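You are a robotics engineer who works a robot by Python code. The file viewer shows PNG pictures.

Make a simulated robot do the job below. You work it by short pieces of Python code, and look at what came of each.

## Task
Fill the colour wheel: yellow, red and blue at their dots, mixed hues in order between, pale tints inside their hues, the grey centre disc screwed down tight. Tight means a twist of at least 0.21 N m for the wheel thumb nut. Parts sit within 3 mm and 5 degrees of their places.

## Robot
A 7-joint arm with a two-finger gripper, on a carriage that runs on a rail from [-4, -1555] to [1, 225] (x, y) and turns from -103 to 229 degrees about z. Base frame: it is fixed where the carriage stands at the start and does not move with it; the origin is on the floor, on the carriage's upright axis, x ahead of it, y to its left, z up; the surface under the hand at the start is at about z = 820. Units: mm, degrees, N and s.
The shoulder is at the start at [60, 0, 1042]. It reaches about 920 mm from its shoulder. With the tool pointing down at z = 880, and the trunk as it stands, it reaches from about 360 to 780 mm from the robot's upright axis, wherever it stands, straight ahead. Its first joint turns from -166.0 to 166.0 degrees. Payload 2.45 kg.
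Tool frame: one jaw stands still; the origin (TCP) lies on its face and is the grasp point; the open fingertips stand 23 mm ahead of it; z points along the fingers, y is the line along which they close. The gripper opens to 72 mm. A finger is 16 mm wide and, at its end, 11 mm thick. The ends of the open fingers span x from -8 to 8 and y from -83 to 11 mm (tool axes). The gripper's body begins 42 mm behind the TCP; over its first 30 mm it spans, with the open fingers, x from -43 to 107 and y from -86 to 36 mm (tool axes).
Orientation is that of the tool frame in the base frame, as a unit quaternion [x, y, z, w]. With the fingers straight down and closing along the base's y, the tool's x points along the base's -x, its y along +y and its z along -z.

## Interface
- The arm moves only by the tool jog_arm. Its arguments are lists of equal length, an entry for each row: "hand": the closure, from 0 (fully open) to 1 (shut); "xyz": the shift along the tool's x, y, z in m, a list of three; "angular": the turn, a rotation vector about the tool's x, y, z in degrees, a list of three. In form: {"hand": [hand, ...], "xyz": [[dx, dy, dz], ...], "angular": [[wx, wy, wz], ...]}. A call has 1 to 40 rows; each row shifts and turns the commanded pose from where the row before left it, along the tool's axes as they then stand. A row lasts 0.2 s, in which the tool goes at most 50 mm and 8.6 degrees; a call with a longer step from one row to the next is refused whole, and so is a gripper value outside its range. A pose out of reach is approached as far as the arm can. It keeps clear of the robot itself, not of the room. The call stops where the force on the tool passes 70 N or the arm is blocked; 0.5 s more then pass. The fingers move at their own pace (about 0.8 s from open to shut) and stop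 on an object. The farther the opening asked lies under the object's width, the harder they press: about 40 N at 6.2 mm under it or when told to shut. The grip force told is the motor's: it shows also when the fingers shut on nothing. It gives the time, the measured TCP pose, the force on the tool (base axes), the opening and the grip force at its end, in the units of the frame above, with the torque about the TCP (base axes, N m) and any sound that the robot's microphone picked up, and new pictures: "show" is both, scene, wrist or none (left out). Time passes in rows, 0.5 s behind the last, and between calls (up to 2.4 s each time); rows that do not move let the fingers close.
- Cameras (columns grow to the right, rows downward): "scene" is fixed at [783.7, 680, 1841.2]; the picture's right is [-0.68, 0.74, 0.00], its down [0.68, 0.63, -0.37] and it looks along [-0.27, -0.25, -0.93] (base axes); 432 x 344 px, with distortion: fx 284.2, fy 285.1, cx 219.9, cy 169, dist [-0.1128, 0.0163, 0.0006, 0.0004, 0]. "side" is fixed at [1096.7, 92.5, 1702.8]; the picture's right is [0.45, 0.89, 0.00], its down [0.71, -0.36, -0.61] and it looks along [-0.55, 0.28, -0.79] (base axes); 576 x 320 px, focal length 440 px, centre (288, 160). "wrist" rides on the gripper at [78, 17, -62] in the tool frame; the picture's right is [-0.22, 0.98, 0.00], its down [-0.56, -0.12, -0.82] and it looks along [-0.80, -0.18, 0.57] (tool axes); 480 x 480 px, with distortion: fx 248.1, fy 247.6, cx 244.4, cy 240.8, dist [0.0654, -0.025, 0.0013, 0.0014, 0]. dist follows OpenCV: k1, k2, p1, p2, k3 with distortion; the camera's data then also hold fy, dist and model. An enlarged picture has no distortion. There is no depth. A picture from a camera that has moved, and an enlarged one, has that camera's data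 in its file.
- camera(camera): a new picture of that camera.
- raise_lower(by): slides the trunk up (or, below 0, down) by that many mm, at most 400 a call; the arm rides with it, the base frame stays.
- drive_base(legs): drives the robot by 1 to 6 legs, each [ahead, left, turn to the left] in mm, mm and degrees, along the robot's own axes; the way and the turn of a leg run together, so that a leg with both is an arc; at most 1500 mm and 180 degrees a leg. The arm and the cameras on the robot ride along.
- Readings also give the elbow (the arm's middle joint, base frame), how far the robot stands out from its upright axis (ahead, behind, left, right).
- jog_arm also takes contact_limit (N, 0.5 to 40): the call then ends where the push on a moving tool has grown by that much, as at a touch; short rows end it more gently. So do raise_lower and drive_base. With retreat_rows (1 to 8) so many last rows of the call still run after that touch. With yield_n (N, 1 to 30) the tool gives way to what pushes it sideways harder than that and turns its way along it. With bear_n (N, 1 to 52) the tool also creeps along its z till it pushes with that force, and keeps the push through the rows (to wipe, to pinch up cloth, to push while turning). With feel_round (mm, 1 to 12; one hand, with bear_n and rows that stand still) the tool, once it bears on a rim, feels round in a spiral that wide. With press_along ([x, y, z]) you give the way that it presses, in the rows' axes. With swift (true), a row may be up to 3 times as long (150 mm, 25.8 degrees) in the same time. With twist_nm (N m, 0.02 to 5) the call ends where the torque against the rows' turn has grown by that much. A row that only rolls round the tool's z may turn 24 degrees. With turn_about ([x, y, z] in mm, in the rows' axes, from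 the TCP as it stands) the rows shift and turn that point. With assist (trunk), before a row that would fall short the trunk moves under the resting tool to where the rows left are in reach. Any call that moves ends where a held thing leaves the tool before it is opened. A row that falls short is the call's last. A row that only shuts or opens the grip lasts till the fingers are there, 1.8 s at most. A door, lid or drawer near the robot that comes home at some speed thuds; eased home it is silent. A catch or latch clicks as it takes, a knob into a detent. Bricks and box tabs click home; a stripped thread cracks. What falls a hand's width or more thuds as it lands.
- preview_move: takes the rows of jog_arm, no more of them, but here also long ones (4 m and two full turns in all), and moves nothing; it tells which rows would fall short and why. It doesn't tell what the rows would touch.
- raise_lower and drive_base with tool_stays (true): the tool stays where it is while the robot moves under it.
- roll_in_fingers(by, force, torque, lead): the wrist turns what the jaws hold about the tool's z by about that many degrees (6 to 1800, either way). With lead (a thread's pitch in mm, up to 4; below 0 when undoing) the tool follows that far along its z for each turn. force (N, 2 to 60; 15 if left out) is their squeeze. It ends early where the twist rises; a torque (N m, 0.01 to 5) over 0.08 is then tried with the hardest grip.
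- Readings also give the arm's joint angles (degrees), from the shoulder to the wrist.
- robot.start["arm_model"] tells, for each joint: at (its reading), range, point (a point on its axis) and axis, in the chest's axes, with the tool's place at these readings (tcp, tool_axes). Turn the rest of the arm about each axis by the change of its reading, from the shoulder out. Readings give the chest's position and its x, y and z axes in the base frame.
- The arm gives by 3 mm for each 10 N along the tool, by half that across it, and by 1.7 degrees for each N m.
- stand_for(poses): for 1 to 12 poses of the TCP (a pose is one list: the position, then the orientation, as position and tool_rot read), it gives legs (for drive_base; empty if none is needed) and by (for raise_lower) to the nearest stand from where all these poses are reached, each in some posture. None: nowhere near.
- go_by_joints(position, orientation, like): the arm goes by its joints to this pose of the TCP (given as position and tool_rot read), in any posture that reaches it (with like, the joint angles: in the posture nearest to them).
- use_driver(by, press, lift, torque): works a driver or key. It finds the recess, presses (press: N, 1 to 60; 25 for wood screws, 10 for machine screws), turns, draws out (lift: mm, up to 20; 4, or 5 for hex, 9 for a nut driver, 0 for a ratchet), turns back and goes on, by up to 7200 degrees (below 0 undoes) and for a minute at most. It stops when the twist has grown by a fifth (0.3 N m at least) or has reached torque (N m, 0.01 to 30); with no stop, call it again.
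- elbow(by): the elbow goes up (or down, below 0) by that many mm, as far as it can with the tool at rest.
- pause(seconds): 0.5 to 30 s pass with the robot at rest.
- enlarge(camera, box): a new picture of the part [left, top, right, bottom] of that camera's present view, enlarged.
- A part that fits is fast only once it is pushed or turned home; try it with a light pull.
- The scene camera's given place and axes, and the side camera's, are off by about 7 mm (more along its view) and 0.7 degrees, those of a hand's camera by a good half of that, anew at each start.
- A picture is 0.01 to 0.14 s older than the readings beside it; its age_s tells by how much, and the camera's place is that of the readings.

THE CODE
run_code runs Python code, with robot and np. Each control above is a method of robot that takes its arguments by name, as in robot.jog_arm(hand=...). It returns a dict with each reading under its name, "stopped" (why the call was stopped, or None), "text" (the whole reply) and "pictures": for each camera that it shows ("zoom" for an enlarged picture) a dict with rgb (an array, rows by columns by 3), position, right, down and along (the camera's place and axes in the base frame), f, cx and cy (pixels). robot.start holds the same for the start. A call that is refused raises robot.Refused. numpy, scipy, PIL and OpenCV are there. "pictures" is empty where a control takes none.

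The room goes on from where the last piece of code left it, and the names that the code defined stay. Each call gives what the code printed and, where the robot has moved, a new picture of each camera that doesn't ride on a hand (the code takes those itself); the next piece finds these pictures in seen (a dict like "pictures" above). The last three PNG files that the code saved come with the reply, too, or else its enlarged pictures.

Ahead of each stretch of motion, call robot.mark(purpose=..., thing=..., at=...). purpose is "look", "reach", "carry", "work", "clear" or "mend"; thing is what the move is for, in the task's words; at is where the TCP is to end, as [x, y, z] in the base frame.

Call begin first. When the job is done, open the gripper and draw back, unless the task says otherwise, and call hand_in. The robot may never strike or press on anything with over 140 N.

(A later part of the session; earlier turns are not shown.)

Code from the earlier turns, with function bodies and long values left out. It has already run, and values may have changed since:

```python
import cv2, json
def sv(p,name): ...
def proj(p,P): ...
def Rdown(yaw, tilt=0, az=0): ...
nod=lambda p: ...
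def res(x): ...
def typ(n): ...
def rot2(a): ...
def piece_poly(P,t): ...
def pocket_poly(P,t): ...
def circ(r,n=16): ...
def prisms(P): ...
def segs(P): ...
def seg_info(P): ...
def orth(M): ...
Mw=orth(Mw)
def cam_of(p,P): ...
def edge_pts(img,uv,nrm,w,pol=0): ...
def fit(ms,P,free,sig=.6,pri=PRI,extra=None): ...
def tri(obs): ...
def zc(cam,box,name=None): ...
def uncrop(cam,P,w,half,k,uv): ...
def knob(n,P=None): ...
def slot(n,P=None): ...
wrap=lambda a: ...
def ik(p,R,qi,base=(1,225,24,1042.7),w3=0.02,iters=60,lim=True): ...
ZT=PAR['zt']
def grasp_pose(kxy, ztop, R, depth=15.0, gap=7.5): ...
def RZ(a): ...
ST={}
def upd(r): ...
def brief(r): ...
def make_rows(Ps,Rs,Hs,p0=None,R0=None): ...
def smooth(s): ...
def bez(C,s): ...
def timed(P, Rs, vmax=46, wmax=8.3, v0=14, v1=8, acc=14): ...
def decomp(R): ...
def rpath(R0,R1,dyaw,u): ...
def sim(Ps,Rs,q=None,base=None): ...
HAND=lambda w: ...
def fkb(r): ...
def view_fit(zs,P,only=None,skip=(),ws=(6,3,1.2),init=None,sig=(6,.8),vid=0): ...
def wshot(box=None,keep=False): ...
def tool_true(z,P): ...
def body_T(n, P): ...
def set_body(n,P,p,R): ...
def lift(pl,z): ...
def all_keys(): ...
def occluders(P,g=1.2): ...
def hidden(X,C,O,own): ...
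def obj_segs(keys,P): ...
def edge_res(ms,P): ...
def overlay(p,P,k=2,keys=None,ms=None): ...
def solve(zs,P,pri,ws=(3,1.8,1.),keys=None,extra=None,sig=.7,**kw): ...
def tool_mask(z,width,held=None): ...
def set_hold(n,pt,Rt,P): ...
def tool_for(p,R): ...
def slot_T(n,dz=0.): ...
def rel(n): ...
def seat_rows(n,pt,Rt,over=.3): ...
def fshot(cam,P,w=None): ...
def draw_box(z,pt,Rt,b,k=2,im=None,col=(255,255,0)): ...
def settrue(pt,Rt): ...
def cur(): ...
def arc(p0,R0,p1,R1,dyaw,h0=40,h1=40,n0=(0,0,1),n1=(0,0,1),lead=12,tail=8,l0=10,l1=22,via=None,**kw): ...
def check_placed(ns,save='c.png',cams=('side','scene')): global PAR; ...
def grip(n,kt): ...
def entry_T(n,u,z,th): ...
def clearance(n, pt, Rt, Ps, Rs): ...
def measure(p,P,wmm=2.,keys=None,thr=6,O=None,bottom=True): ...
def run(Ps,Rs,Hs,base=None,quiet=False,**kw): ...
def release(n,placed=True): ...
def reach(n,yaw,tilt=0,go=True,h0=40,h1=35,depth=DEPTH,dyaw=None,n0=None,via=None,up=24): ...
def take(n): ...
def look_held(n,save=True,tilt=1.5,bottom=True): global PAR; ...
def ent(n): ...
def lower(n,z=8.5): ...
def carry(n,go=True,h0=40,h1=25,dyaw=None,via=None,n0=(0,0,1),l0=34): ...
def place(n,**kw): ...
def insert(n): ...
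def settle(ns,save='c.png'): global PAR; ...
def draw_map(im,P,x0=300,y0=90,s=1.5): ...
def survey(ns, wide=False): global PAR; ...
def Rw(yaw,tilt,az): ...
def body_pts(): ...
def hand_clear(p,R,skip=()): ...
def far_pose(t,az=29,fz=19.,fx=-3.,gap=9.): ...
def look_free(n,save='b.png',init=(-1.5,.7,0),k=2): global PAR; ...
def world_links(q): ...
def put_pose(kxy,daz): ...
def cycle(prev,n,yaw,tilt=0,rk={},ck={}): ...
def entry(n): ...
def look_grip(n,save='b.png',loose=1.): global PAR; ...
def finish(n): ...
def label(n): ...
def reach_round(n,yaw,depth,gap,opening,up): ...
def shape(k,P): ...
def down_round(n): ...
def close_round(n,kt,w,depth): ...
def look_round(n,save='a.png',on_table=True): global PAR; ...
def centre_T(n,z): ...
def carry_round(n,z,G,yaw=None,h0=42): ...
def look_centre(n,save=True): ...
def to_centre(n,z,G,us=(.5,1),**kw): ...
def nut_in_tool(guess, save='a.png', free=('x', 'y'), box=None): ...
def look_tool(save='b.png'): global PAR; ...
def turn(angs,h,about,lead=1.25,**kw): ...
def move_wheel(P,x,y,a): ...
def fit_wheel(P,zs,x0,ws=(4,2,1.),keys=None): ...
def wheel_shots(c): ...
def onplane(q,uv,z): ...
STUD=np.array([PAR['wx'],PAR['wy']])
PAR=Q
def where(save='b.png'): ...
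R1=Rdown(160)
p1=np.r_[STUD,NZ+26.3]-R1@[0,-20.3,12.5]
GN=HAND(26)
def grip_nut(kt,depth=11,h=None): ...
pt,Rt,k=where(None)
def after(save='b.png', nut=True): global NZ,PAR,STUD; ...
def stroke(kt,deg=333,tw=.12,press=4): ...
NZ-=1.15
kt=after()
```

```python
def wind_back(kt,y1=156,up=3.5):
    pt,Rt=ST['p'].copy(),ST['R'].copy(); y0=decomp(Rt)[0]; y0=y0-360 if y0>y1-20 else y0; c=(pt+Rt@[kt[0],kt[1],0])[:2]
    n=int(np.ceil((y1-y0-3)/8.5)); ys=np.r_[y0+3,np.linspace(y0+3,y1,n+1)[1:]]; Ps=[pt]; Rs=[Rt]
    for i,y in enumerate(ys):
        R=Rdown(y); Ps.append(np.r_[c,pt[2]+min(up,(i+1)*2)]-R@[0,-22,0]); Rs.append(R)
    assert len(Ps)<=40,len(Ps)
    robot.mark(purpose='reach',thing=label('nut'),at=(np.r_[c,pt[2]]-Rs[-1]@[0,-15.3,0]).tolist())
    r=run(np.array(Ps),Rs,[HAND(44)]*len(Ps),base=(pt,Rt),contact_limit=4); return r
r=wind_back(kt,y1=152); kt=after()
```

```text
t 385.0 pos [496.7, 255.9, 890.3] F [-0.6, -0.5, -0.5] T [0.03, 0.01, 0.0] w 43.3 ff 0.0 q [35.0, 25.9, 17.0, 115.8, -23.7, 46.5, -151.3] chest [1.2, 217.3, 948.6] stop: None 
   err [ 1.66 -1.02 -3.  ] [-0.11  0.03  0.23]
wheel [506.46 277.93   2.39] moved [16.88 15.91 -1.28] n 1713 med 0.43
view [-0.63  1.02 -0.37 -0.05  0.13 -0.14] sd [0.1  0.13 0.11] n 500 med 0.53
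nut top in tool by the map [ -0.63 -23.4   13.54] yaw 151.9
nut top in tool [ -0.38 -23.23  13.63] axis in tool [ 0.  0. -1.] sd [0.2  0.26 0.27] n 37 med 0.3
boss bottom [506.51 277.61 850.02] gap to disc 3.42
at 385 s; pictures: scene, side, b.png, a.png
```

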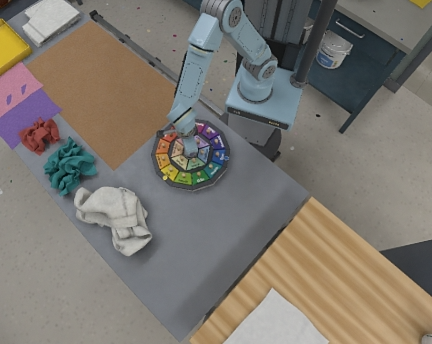

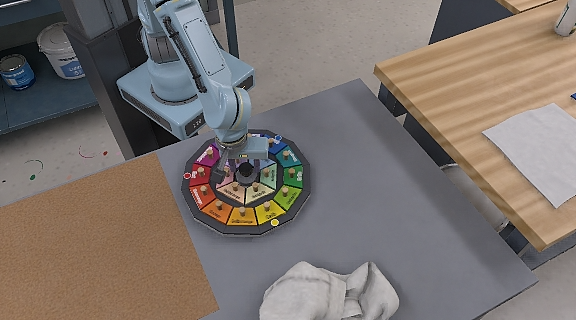

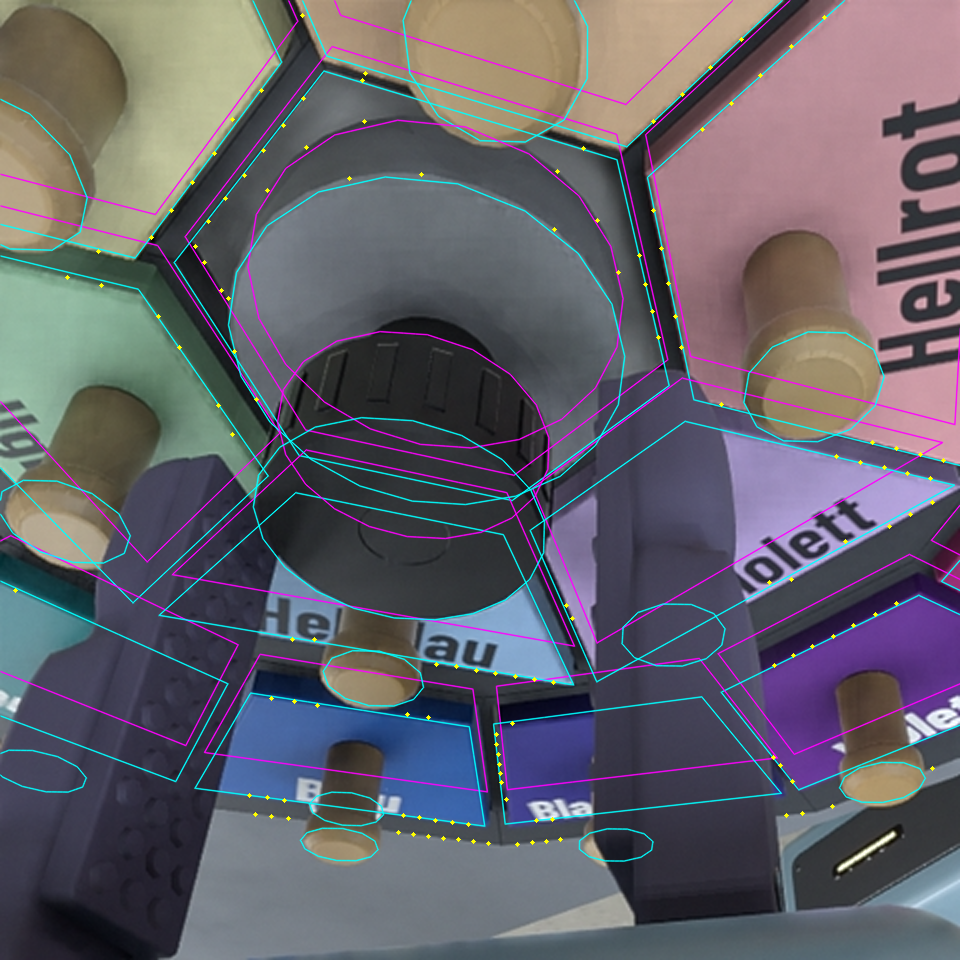

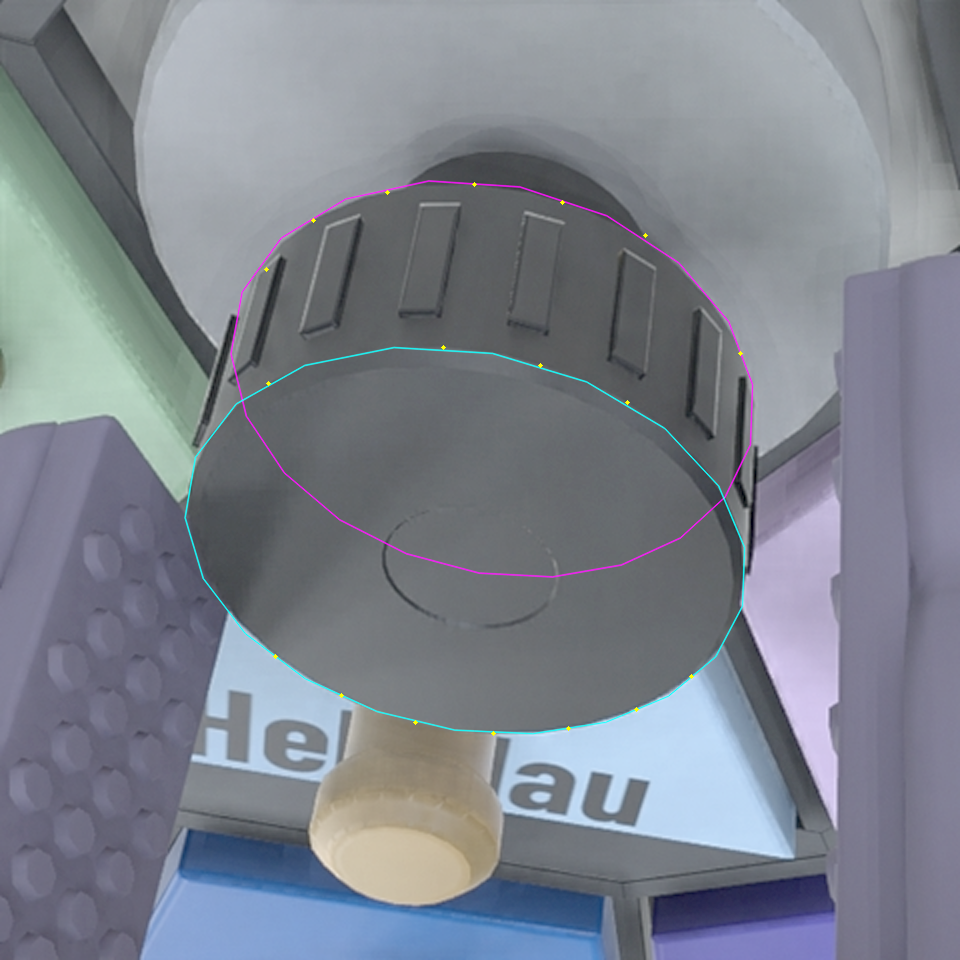

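```python
kt=grip_nut(kt); assert abs(kt[0])<2.5 and np.hypot(*ST['r']['contact_force'][:2])<5
r=stroke(kt,deg=325); NZ-=1.13; kt=after()
```

```text
shift [ 3.36  7.19 -1.64]
t 386.3 pos [500.1, 264.6, 889.5] F [1.9, 2.8, -0.1] T [0.0, 0.03, -0.02] w 29.3 ff 23.1 q [34.1, 26.3, 17.1, 115.2, -23.9, 46.7, -150.4] chest [1.3, 217.5, 948.6] stop: None 
   err [0.04 1.51 0.84] [0.   0.   0.11]
nut top in tool [  0.49 -14.75  12.56] axis in tool [ 0.  0. -1.] sd [0.21 0.28 0.29] n 29 med 0.33
time_s: 396.9
position: [508.8, 262.7, 887.4]
tool_rot: [0.998, 0.064, 0.0, 0.0]
contact_force: [2.7, 0.7, 2.5]
torque: [-0.02, 0.05, 0.01]
width: 28.9
finger_force: 20.7
joint angles: [-25.1, 46.4, -68.6, 113.6, 33.2, 69.2, 108.3]
elbow: [282.5, 446.2, 1217.3]
joints allow a turn about the tool's z of: [140.0, -360.0]
trunk travel left (down, up): [-431.0, 159.0]
robot x, y, heading: [3.3, 218.7, 23.8]
stands out: [582.0, 912.0, 248.0, 1863.0]
chest position: [1.2, 217.4, 948.6]
chest axes: [[0.9161, 0.4011, -0.0001], [-0.4011, 0.9161, 0.0], [0.0001, 0.0001, 1.0]]
wheel [506.44 277.91   2.39] moved [16.86 15.89 -1.28] n 1713 med 0.4
view [-0.2   0.1  -0.36  0.02  0.12 -0.12] sd [0.1  0.12 0.12] n 532 med 0.52
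nut top in tool by the map [ -0.11 -15.05  12.04] yaw -172.7
nut top in tool [  0.03 -14.4   12.04] axis in tool [ 0.  0. -1.] sd [0.3  0.19 0.3 ] n 31 med 0.38
boss bottom [506.64 277.33 848.88] gap to disc 2.28
at 397 s; pictures: scene, side, b.png, a.png
```

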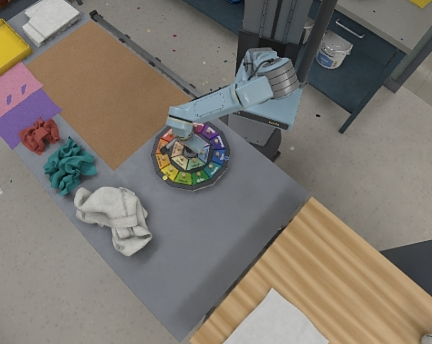

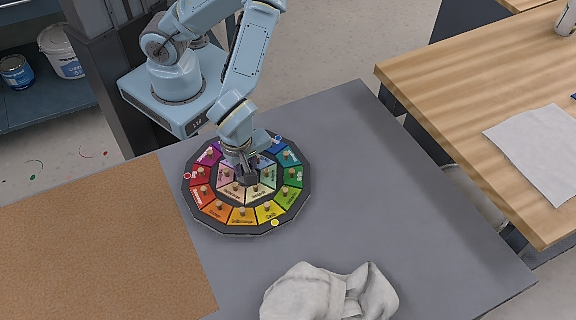

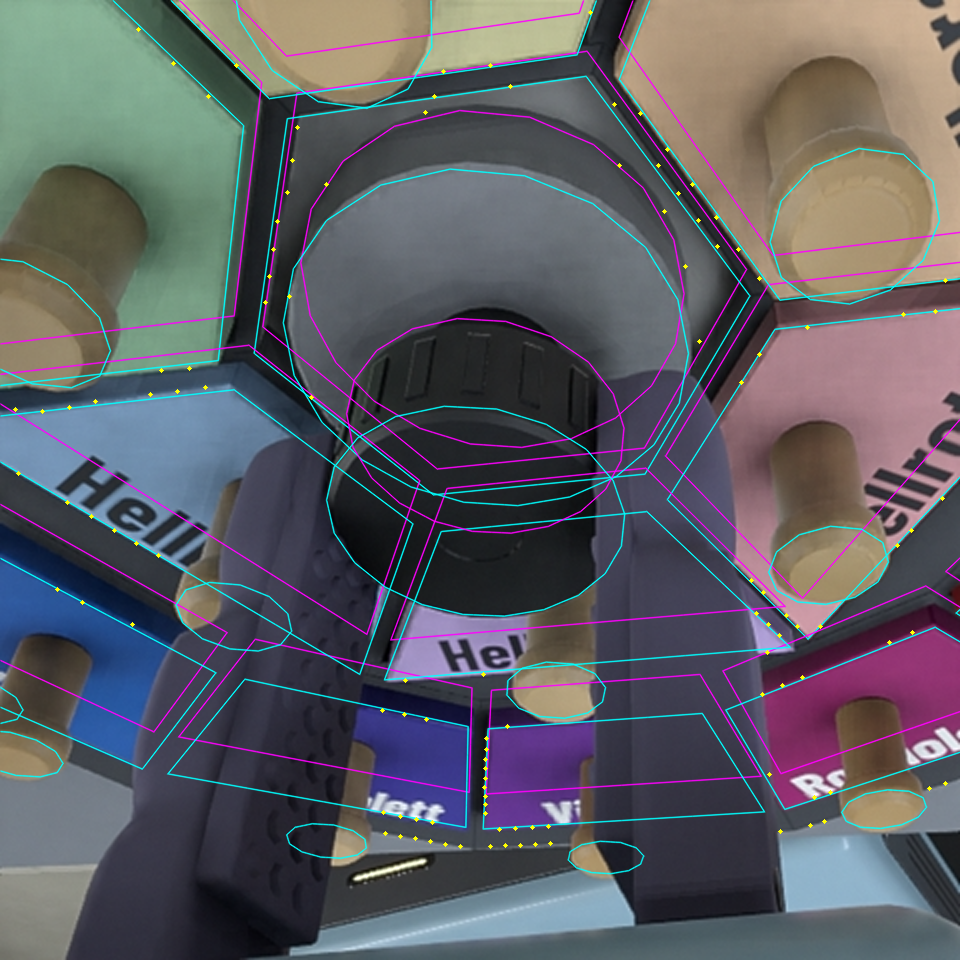

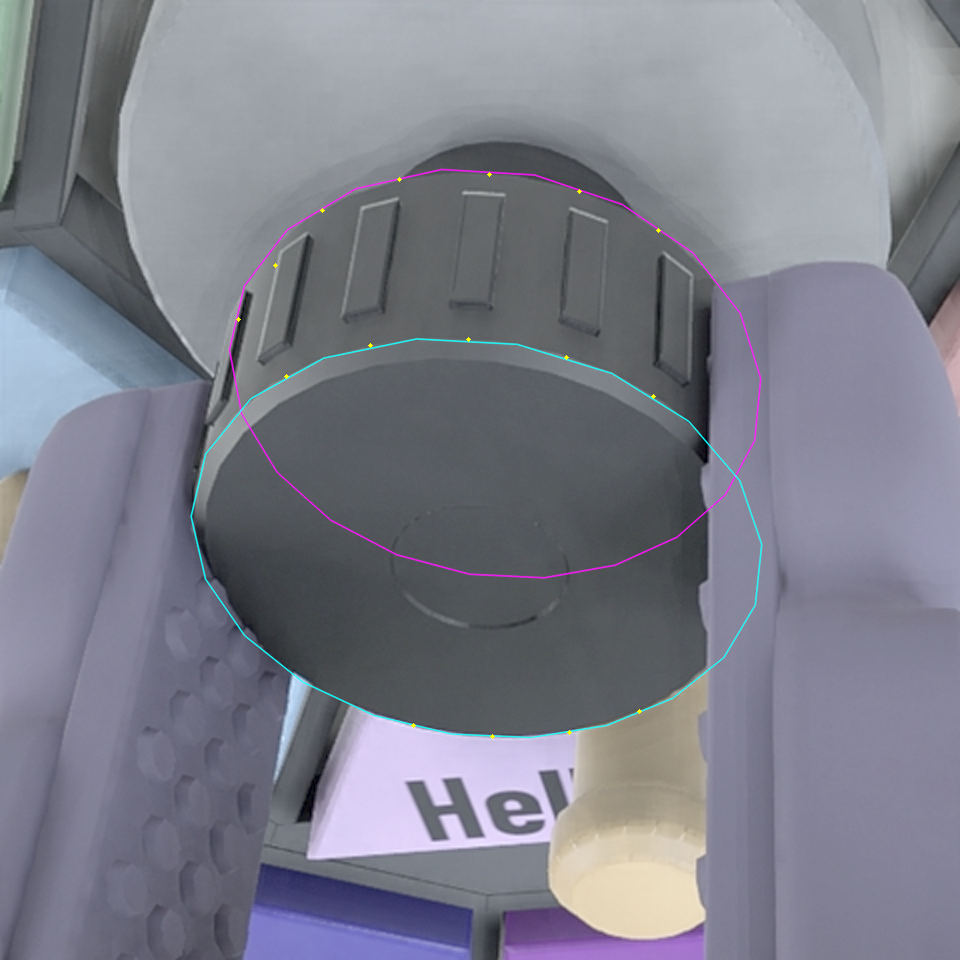

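```python
r=wind_back(kt,y1=152); assert r['stopped'] is None; kt=after(None)
assert abs(kt[0])<4 and -26<kt[1]<-18
kt=grip_nut(kt); assert abs(kt[0])<2.5 and np.hypot(*ST['r']['contact_force'][:2])<5
r=stroke(kt,deg=325); NZ-=1.13; kt=after()
```

```text
t 406.0 pos [495.5, 256.4, 890.9] F [0.7, 0.1, -0.8] T [-0.06, -0.03, 0.01] w 43.9 ff 0.1 q [37.1, 26.1, 19.8, 115.9, -25.5, 46.5, -149.5] chest [1.3, 217.3, 948.5] stop: None 
   err [-1.16 -1.16  0.  ] [-0.03 -0.11  0.12]
wheel [506.45 277.91   2.4 ] moved [16.87 15.89 -1.27] n 1707 med 0.45
view [ 0.56  1.28 -0.83 -0.09  0.14 -0.19] sd [0.1  0.14 0.11] n 486 med 0.49
nut top in tool by the map [ -0.32 -22.66  14.94] yaw 151.9
nut top in tool [ -0.13 -22.49  14.91] axis in tool [ 0. -0. -1.] sd [0.15 0.22 0.23] n 42 med 0.28
boss bottom [506.52 277.66 848.91] gap to disc 2.31
shift [ 3.25  6.42 -2.91]
t 407.6 pos [499.1, 264.4, 886.3] F [0.6, 4.2, 0.2] T [-0.01, 0.01, -0.01] w 30.0 ff 23.6 q [36.2, 26.8, 19.7, 115.5, -25.7, 46.3, -148.5] chest [1.2, 217.6, 948.5] stop: None 
   err [ 0.35  1.58 -1.69] [-0.03 -0.11  0.11]
nut top in tool [  0.51 -15.02  11.49] axis in tool [ 0. -0. -1.] sd [0.21 0.28 0.28] n 28 med 0.23
time_s: 418.4
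position: [518.9, 269.2, 886.7]
tool_rot: [0.86, 0.511, 0.0, 0.0]
contact_force: [-1.0, 1.3, 1.6]
torque: [0.0, -0.05, -0.14]
width: 28.9
finger_force: 19.0
joint angles: [-16.1, 37.8, -51.2, 111.3, 23.1, 58.4, 70.9]
elbow: [279.3, 389.9, 1253.0]
joints allow a turn about the tool's z of: [190.0, -320.0]
trunk travel left (down, up): [-431.0, 159.0]
robot x, y, heading: [3.3, 218.7, 23.8]
stands out: [597.0, 912.0, 248.0, 1863.0]
chest position: [1.1, 217.4, 948.5]
chest axes: [[0.9161, 0.401, 0.0], [-0.401, 0.9161, -0.0001], [-0.0001, 0.0001, 1.0]]
stopped in row 34: the torque grew by the amount asked; the commanded pose is now the measured one
wheel [506.4  277.89   2.37] moved [16.82 15.87 -1.3 ] n 1671 med 0.4
view [ 0.05  1.44 -2.04 -0.08 -0.06 -0.19] sd [0.13 0.14 0.14] n 538 med 0.54
nut top in tool by the map [  0.37 -14.36  10.58] yaw -118.6
nut top in tool [  0.28 -14.49  10.59] axis in tool [ 0.  0. -1.] sd [0.28 0.21 0.28] n 28 med 0.28
boss bottom [506.26 277.83 847.78] gap to disc 1.18
at 418 s; pictures: scene, side, b.png, a.png
```

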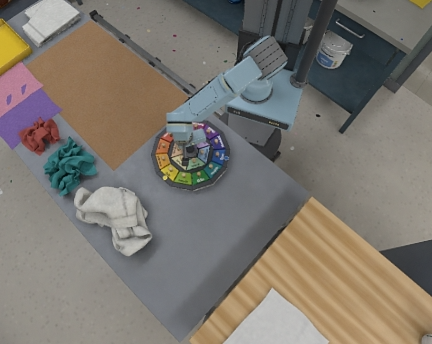

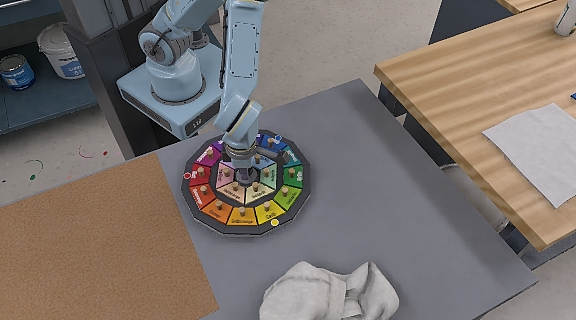

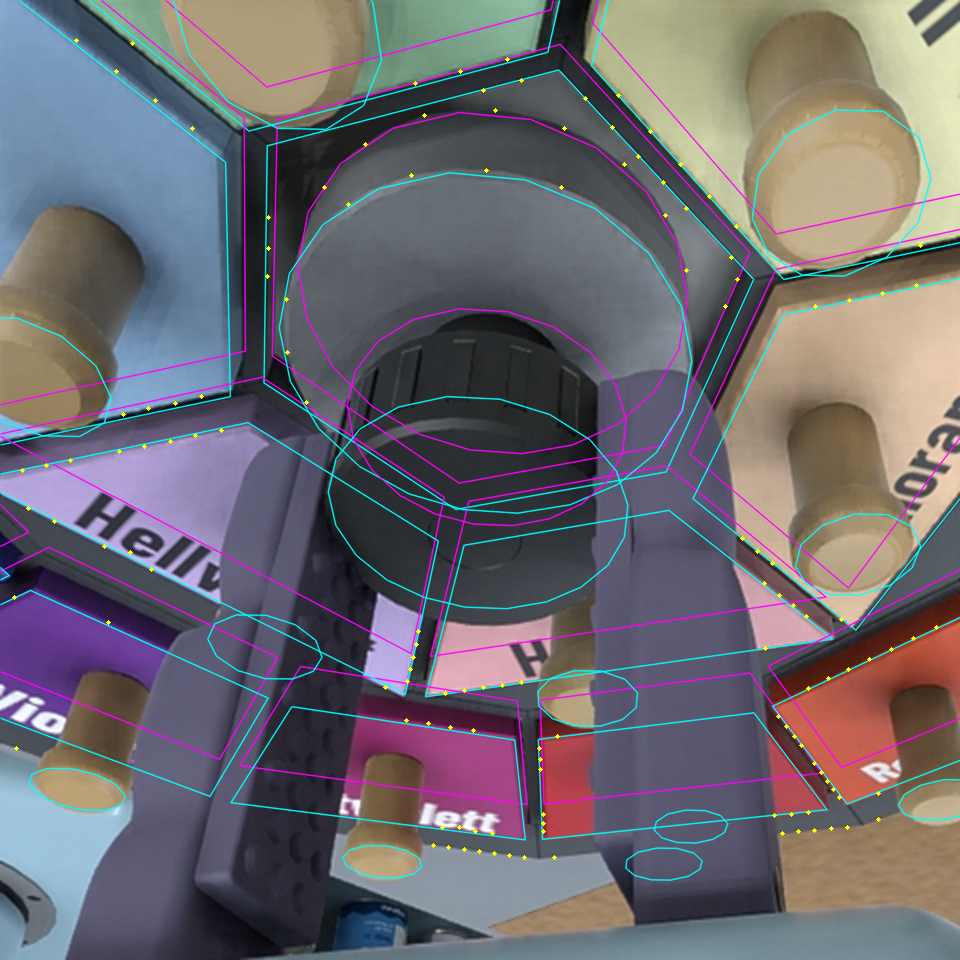

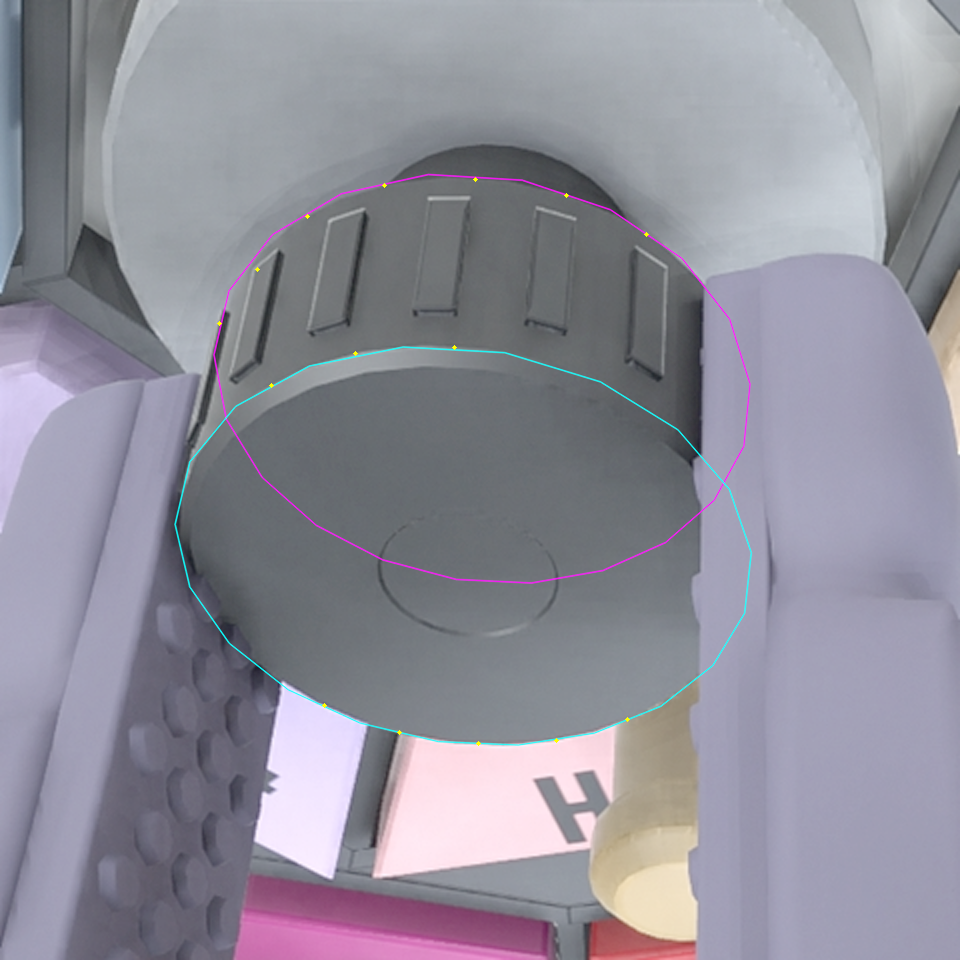

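```python
def axis_torque(r,kt):
    arm=ST['R']@np.array([kt[0],kt[1],0])/1000; F=np.array(r['contact_force']); T=np.array(r['torque']); return T[2]-np.cross(arm,F)[2]
print('torque about the nut axis now',axis_torque(ST['r'],kt))
y_seat=decomp(ST['R'])[0]; ZB=wshot([120,90,300,270])
robot.mark(purpose='work',thing=label('nut'),at=ST['p'].tolist())
r=turn([0,1.5,1.5,1.5],1.,[kt[0],kt[1],20],bear_n=5,twist_nm=.4)
print('turned',y_seat-decomp(ST['R'])[0],'torque about the nut axis',axis_torque(r,kt))
ZA=wshot([120,90,300,270]); g=lambda im:(255*(im/255.)**.6).astype(np.uint8); sv(np.hstack([g(ZB['rgb']),g(ZA['rgb'])]),'a.png')
```

```text
torque about the nut axis now -0.13080519199466228
time_s: 420.3
position: [519.4, 269.4, 885.9]
tool_rot: [0.874, 0.485, 0.0, -0.002]
contact_force: [-2.4, 3.3, 5.0]
torque: [-0.25, -0.1, 0.27]
width: 28.2
finger_force: 38.7
joint angles: [-16.6, 38.2, -52.1, 111.4, 23.8, 58.9, 73.2]
elbow: [279.1, 395.0, 1250.1]
joints allow a turn about the tool's z of: [180.0, -320.0]
trunk travel left (down, up): [-431.0, 159.0]
robot x, y, heading: [3.3, 218.8, 23.8]
stands out: [598.0, 912.0, 248.0, 1863.0]
chest position: [0.8, 217.4, 948.5]
chest axes: [[0.916, 0.4011, 0.0004], [-0.4011, 0.916, -0.0002], [-0.0004, 0.0001, 1.0]]
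turned 3.3828487414865833 torque about the nut axis 0.2911115718557096
at 420 s; pictures: scene, side, a.png
```

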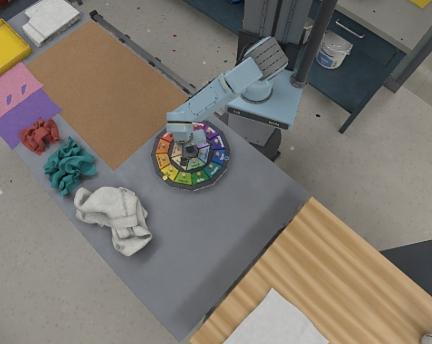

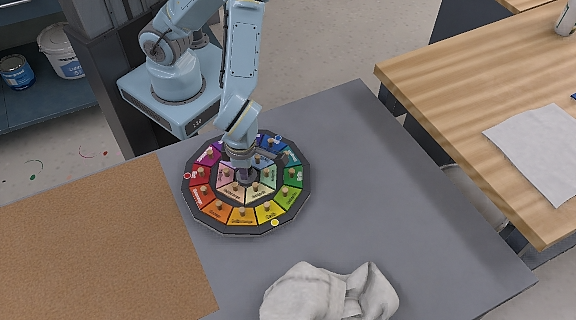

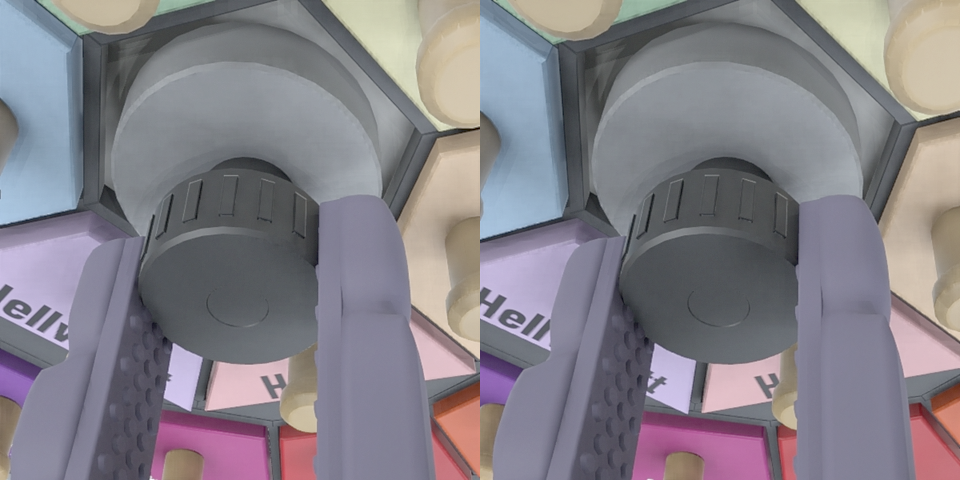

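```python
Ts=[]
for i in range(3):
    r=upd(robot.pause(seconds=.5)); Ts.append(axis_torque(r,kt)); print(r['torque'],r['contact_force'],r.get('mean force'),r['finger_force'],round(Ts[-1],3))
kt=after(None)
zn=[fshot('side',np.r_[STUD,858],48),fshot('scene',np.r_[STUD,858],40)]; PAR['nut.z']=NZ-ZT
sv(g(overlay(zn[0],PAR,2,keys=['nut','disc'])),'b.png'); sv(g(overlay(zn[1],PAR,2,keys=['nut','disc'])),'c.png')
z=wshot([170,115,250,195]); sv(g(cv2.resize(z['rgb'],None,fx=2,fy=2,interpolation=cv2.INTER_CUBIC)),'a.png')
```

```text
[-0.2, 0.12, 0.04] [-2.2, 1.3, 5.4] [-2.93, 1.27, 4.98] 38.8 0.038
[-0.1, 0.18, -0.07] [-1.7, 0.8, 4.5] [-3.46, 1.6, 5.71] 38.7 -0.074
[-0.08, 0.16, -0.11] [-2.3, 0.5, 4.6] [-3.37, 1.41, 5.05] 38.7 -0.122
wheel [506.4  277.89   2.38] moved [16.82 15.87 -1.29] n 1650 med 0.41
view [-0.81  0.22 -0.99 -0.04  0.03 -0.1 ] sd [0.14 0.15 0.15] n 513 med 0.62
nut top in tool by the map [  0.56 -14.54  10.91] yaw -122.4
nut top in tool [  0.32 -14.26  10.75] axis in tool [ 0. -0. -1.] sd [0.32 0.22 0.3 ] n 24 med 0.18
boss bottom [506.53 277.63 847.94] gap to disc 1.34
at 422 s; pictures: scene, side, b.png, c.png, a.png
```

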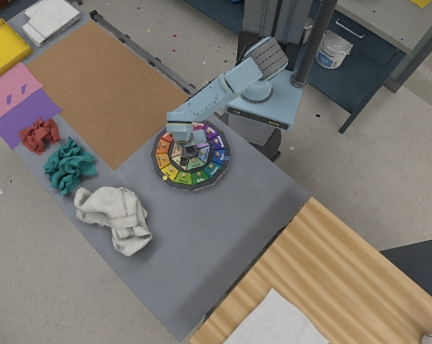

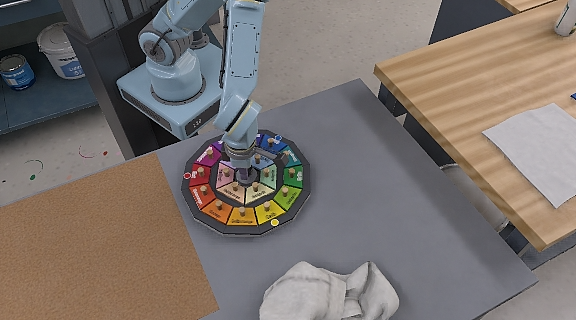

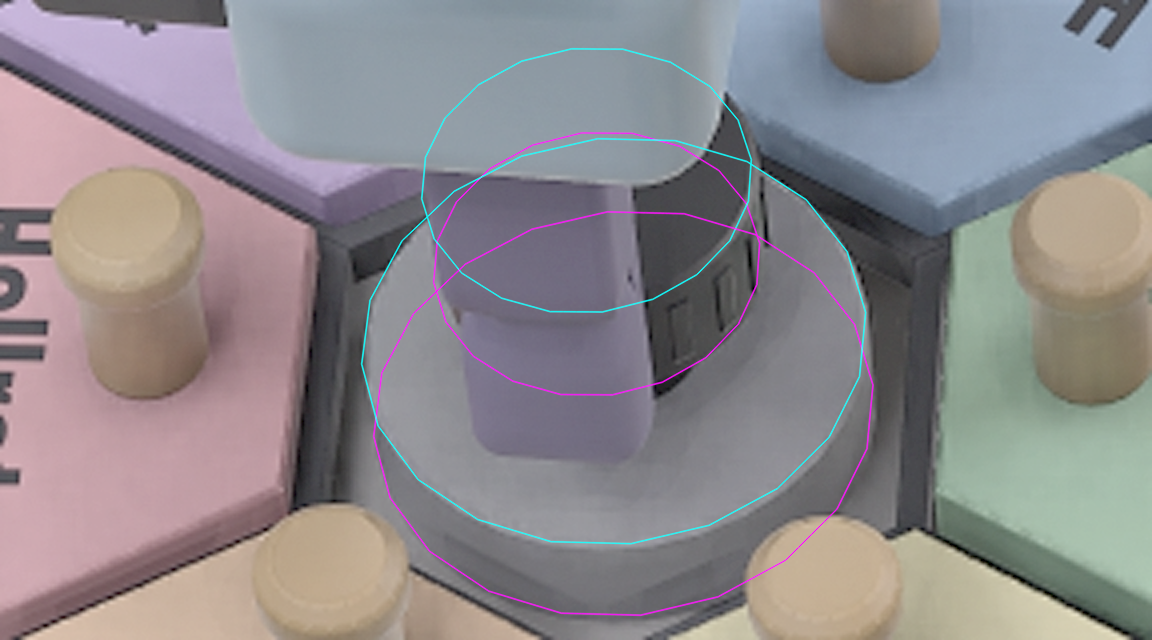

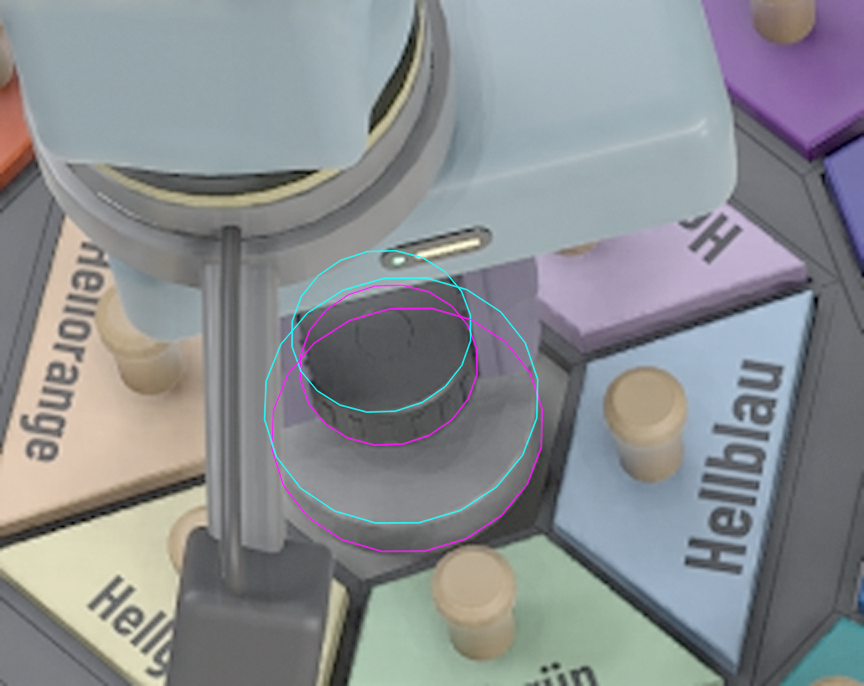

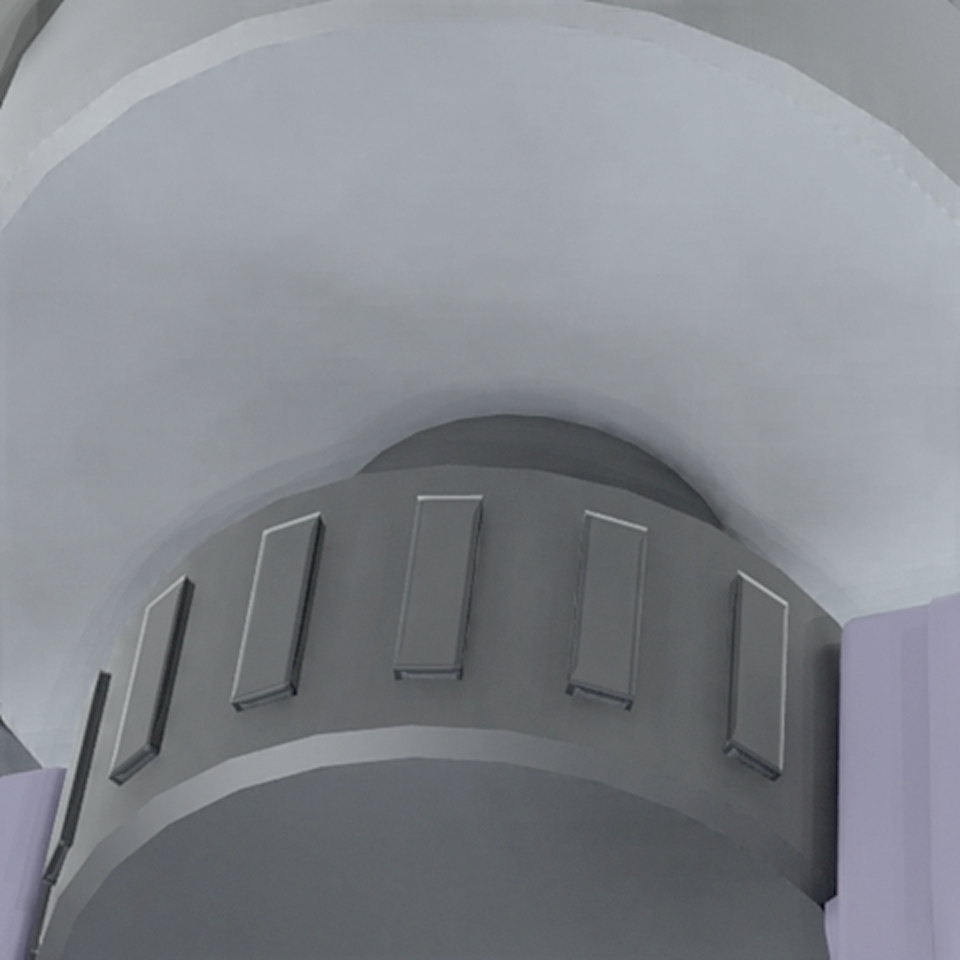

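```python
print(ST['r']['text']); ZC=wshot([120,90,300,270])
def unwrap_nut(z,kt,r=16.2,az=np.arange(-45,70,.25),hs=np.arange(2,12,.25)):
    q=cam_of(z,PAR); M=orth(np.c_[z['right'],z['down'],z['along']]); Rt=M@Mw.T; A,H=np.meshgrid(np.radians(az),hs)
    X=np.c_[kt[0]+r*np.cos(A).ravel(),kt[1]+r*np.sin(A).ravel(),kt[2]+H.ravel()]@Rt.T+z['tcp']
    uv=proj(q,X).astype(np.float32); return cv2.remap(z['rgb'],uv[:,0].reshape(A.shape),uv[:,1].reshape(A.shape),cv2.INTER_CUBIC),decomp(Rt)[0]
def fit_in(z,k0):
    Q=dict(PAR); Rt=z['R']; top=z['tcp']+Rt@k0; Q.update({'nut.x':top[0],'nut.y':top[1],'nut.z':top[2]-ZT-PAR['nut.h'],'nut.rx':0.,'nut.ry':0.})
    pr={f'nut.{k}':(Q[f'nut.{k}'],dict(x=1,y=1,z=.2)[k]) for k in 'xyz'}; Q,sd,ms=solve([z],Q,pr,keys=['nut'],ws=(1.5,.7)); p,R=body_T('nut',Q); return Rt.T@(p+[0,0,Q['nut.h']]-z['tcp'])
U=[]
for z in(ZB,ZA,ZC):
    k=fit_in(z,kt); u,y=unwrap_nut(z,k); U.append(u); print(k,y)
sv(cv2.resize((255*(np.vstack(U)/255.)**.5).astype(np.uint8),None,fx=2,fy=4,interpolation=cv2.INTER_CUBIC),'a.png')
def shift(a,b):
    f=lambda u:np.gradient(cv2.GaussianBlur(u.astype(float).mean(2),(0,0),2).mean(0)); a,b=f(a),f(b)
    c=[np.corrcoef(a[40:-40],b[40+s:len(b)-40+s])[0,1] for s in range(-35,36)]; return (np.argmax(c)-35)*.25,round(max(c),2)
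print(shift(U[0],U[1]),shift(U[0],U[2]),shift(U[1],U[2]))
```

```text
time_s: 421.9
position: [519.3, 269.3, 885.9]
tool_rot: [0.875, 0.484, 0.0, -0.002]
contact_force: [-2.3, 0.5, 4.6]
mean force: [-3.37, 1.41, 5.05]
torque: [-0.08, 0.16, -0.11]
width: 28.2
finger_force: 38.7
joint angles: [-16.6, 38.3, -52.2, 111.4, 23.9, 58.9, 73.5]
elbow: [279.1, 395.0, 1250.1]
trunk travel left (down, up): [-431.0, 159.0]
robot x, y, heading: [3.3, 218.7, 23.8]
stands out: [598.0, 912.0, 248.0, 1863.0]
chest position: [0.8, 217.4, 948.5]
chest axes: [[0.916, 0.4011, 0.0004], [-0.4011, 0.916, -0.0002], [-0.0004, 0.0001, 1.0]]
[  0.21 -14.51  10.72] -118.37563415858304
[  0.21 -14.34  10.73] -121.85040978345928
[  0.23 -14.32  10.73] -122.32858188458583
(np.float64(0.0), np.float64(0.99)) (np.float64(-0.25), np.float64(0.99)) (np.float64(0.0), np.float64(0.99))
at 422 s; pictures: a.png
```

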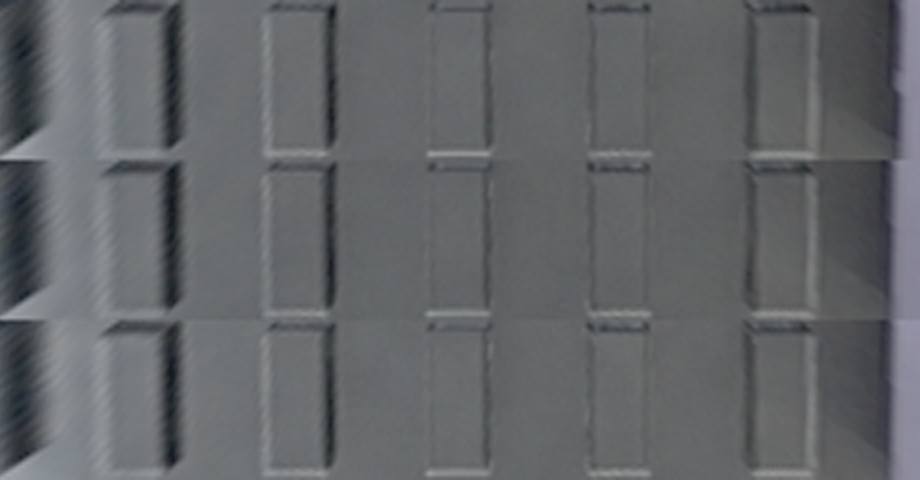

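```python
y_a=decomp(ST['R'])[0]
r=turn([1,1,1,1,1],1.,[kt[0],kt[1],20],bear_n=5,twist_nm=.5)
print('turned',y_a-decomp(ST['R'])[0],'torque about the nut axis',axis_torque(r,kt))
ZD=wshot([120,90,300,270]); k=fit_in(ZD,kt); u,y=unwrap_nut(ZD,k); print(k,y,'slip',shift(U[2],u))
kt=after('b.png')
```

```text
time_s: 423.9
position: [518.2, 266.8, 885.1]
tool_rot: [0.894, 0.449, 0.0, -0.004]
contact_force: [-4.4, 2.4, 9.7]
torque: [0.09, 0.08, 0.39]
width: 28.2
finger_force: 38.2
joint angles: [-17.1, 38.7, -53.3, 111.5, 24.8, 59.5, 76.5]
elbow: [281.5, 395.2, 1253.2]
joints allow a turn about the tool's z of: [180.0, -330.0]
trunk travel left (down, up): [-431.0, 159.0]
robot x, y, heading: [3.3, 218.7, 23.8]
stands out: [598.0, 912.0, 248.0, 1863.0]
chest position: [0.7, 217.4, 948.6]
chest axes: [[0.916, 0.4011, 0.0005], [-0.4011, 0.916, -0.0003], [-0.0006, 0.0001, 1.0]]
turned 4.562718945697611 torque about the nut axis 0.3783876845490863
[  0.2  -14.37  10.73] -126.55744087461132 slip (np.float64(0.0), np.float64(0.99))
wheel [506.4  277.88   2.38] moved [16.82 15.86 -1.29] n 1665 med 0.42
view [-0.19  1.42  0.08  0.19  0.07 -0.05] sd [0.12 0.14 0.13] n 517 med 0.53
nut top in tool by the map [  0.62 -14.78  10.92] yaw -126.6
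nut top in tool [  0.24 -14.25  10.73] axis in tool [ 0.   -0.01 -1.  ] sd [0.33 0.2  0.29] n 22 med 0.12
boss bottom [506.62 277.47 848.12] gap to disc 1.52
at 424 s; pictures: scene, side, b.png, a.png
```

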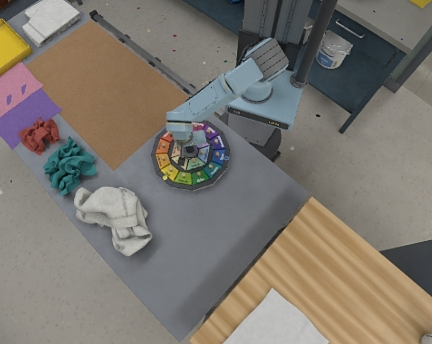

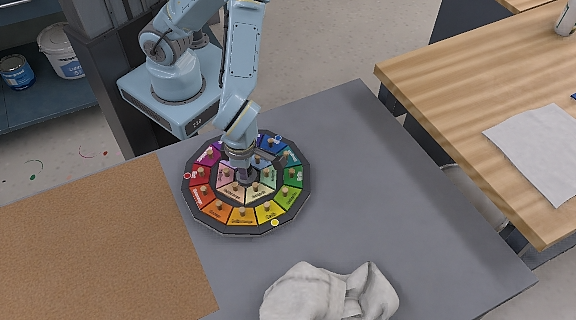

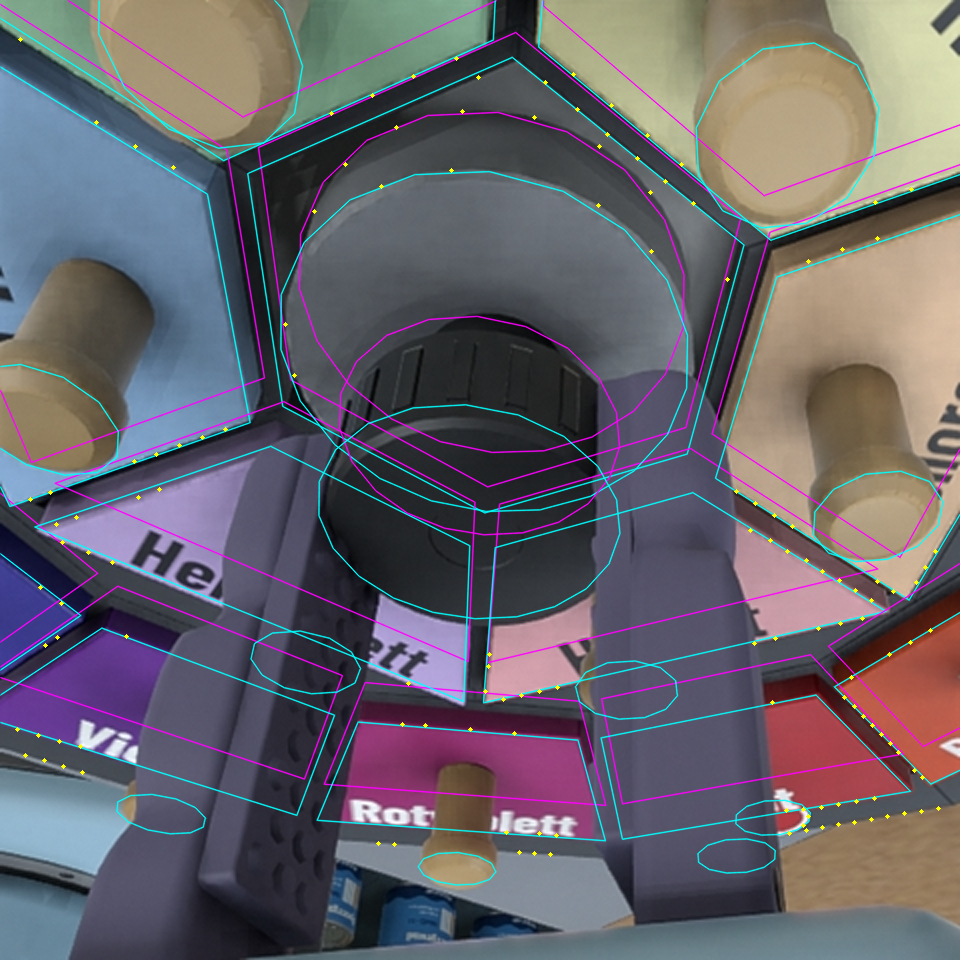

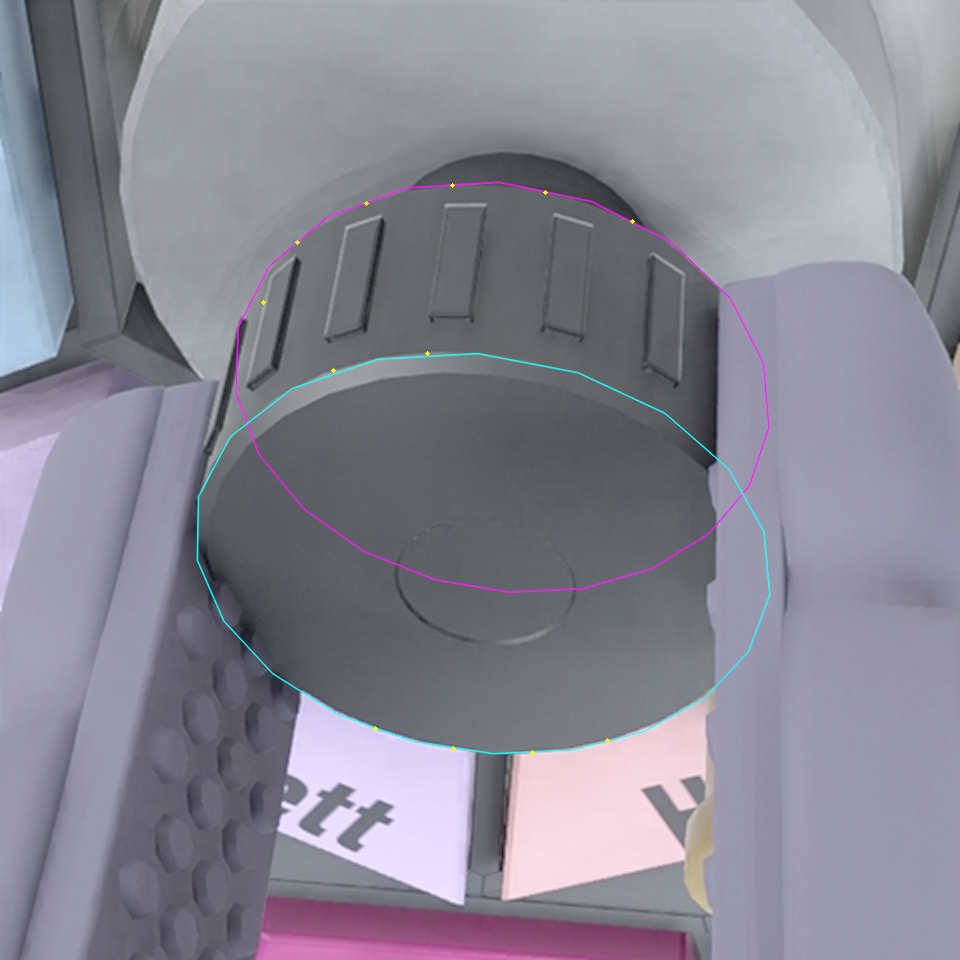

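```python
pt,Rt=ST['p'].copy(),ST['R'].copy(); R1=Rdown(decomp(Rt)[0]); a=pt+Rt@[0,4.5,0]+[0,0,3]; end=np.array([440.,250.,1020.])
P=np.vstack([np.linspace(a,a+[0,0,24],20)[:-1],bez([a+[0,0,24],a+[0,0,70],end-[-30,-6,35],end],np.linspace(0,1,200))])
Pm,Rm=timed(P,np.array([R1]*len(P)),v0=9,v1=8,acc=10)
Ps=np.vstack([pt,a,Pm]); Rs=[Rt,R1]+list(Rm); Hs=[HAND(42)]*4+list(np.linspace(HAND(42),0,len(Ps)-3)[1:])
pv=robot.preview_move(**make_rows(Ps,Rs,Hs,pt,Rt))['text']; print(pv,Ps.round(0).tolist(),np.round(Hs,2)); assert pv.startswith('every')
robot.mark(purpose='clear',thing=label('nut'),at=end.tolist()); r=run(Ps,Rs,Hs,base=(pt,Rt)); print(r['text'])
za=fshot('side',np.r_[STUD,845],170); zb=fshot('scene',np.r_[STUD,845],100)
sv(cv2.resize(za['rgb'],None,fx=2,fy=2,interpolation=cv2.INTER_CUBIC),'a.png'); sv(cv2.resize(zb['rgb'],None,fx=2,fy=2,interpolation=cv2.INTER_CUBIC),'b.png')
```

```text
every row is in reach [[518.0, 267.0, 885.0], [522.0, 264.0, 888.0], [522.0, 264.0, 900.0], [521.0, 264.0, 920.0], [512.0, 263.0, 946.0], [492.0, 259.0, 970.0], [473.0, 256.0, 988.0], [458.0, 253.0, 1002.0], [447.0, 251.0, 1013.0], [440.0, 250.0, 1020.0]] [0.42 0.42 0.42 0.42 0.35 0.28 0.21 0.14 0.07 0.  ]
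t 427.9 pos [437.8, 251.3, 1018.3] F [-0.8, -1.0, 0.6] T [0.0, -0.01, 0.01] w 72.0 ff 0.1 q [-37.2, 18.0, -71.7, 115.7, -0.3, 70.3, 88.4] chest [1.2, 217.4, 948.5] stop: None 
   err [-2.2  1.3 -1.7] [-0.46 -0.1  -0.87]
time_s: 427.9
position: [437.8, 251.3, 1018.3]
tool_rot: [0.897, 0.442, -0.001, 0.004]
contact_force: [-0.8, -1.0, 0.6]
torque: [0.0, -0.01, 0.01]
width: 72.0
finger_force: 0.1
joint angles: [-37.2, 18.0, -71.7, 115.7, -0.3, 70.3, 88.4]
elbow: [152.4, 345.0, 1331.4]
joints allow a turn about the tool's z of: [190.0, -280.0]
trunk travel left (down, up): [-430.0, 160.0]
robot x, y, heading: [3.3, 218.7, 23.8]
stands out: [520.0, 912.0, 248.0, 1863.0]
chest position: [1.2, 217.4, 948.5]
chest axes: [[0.9161, 0.4011, 0.0], [-0.4011, 0.9161, 0.0], [0.0, 0.0, 1.0]]
at 428 s; pictures: scene, side, a.png, b.png
```

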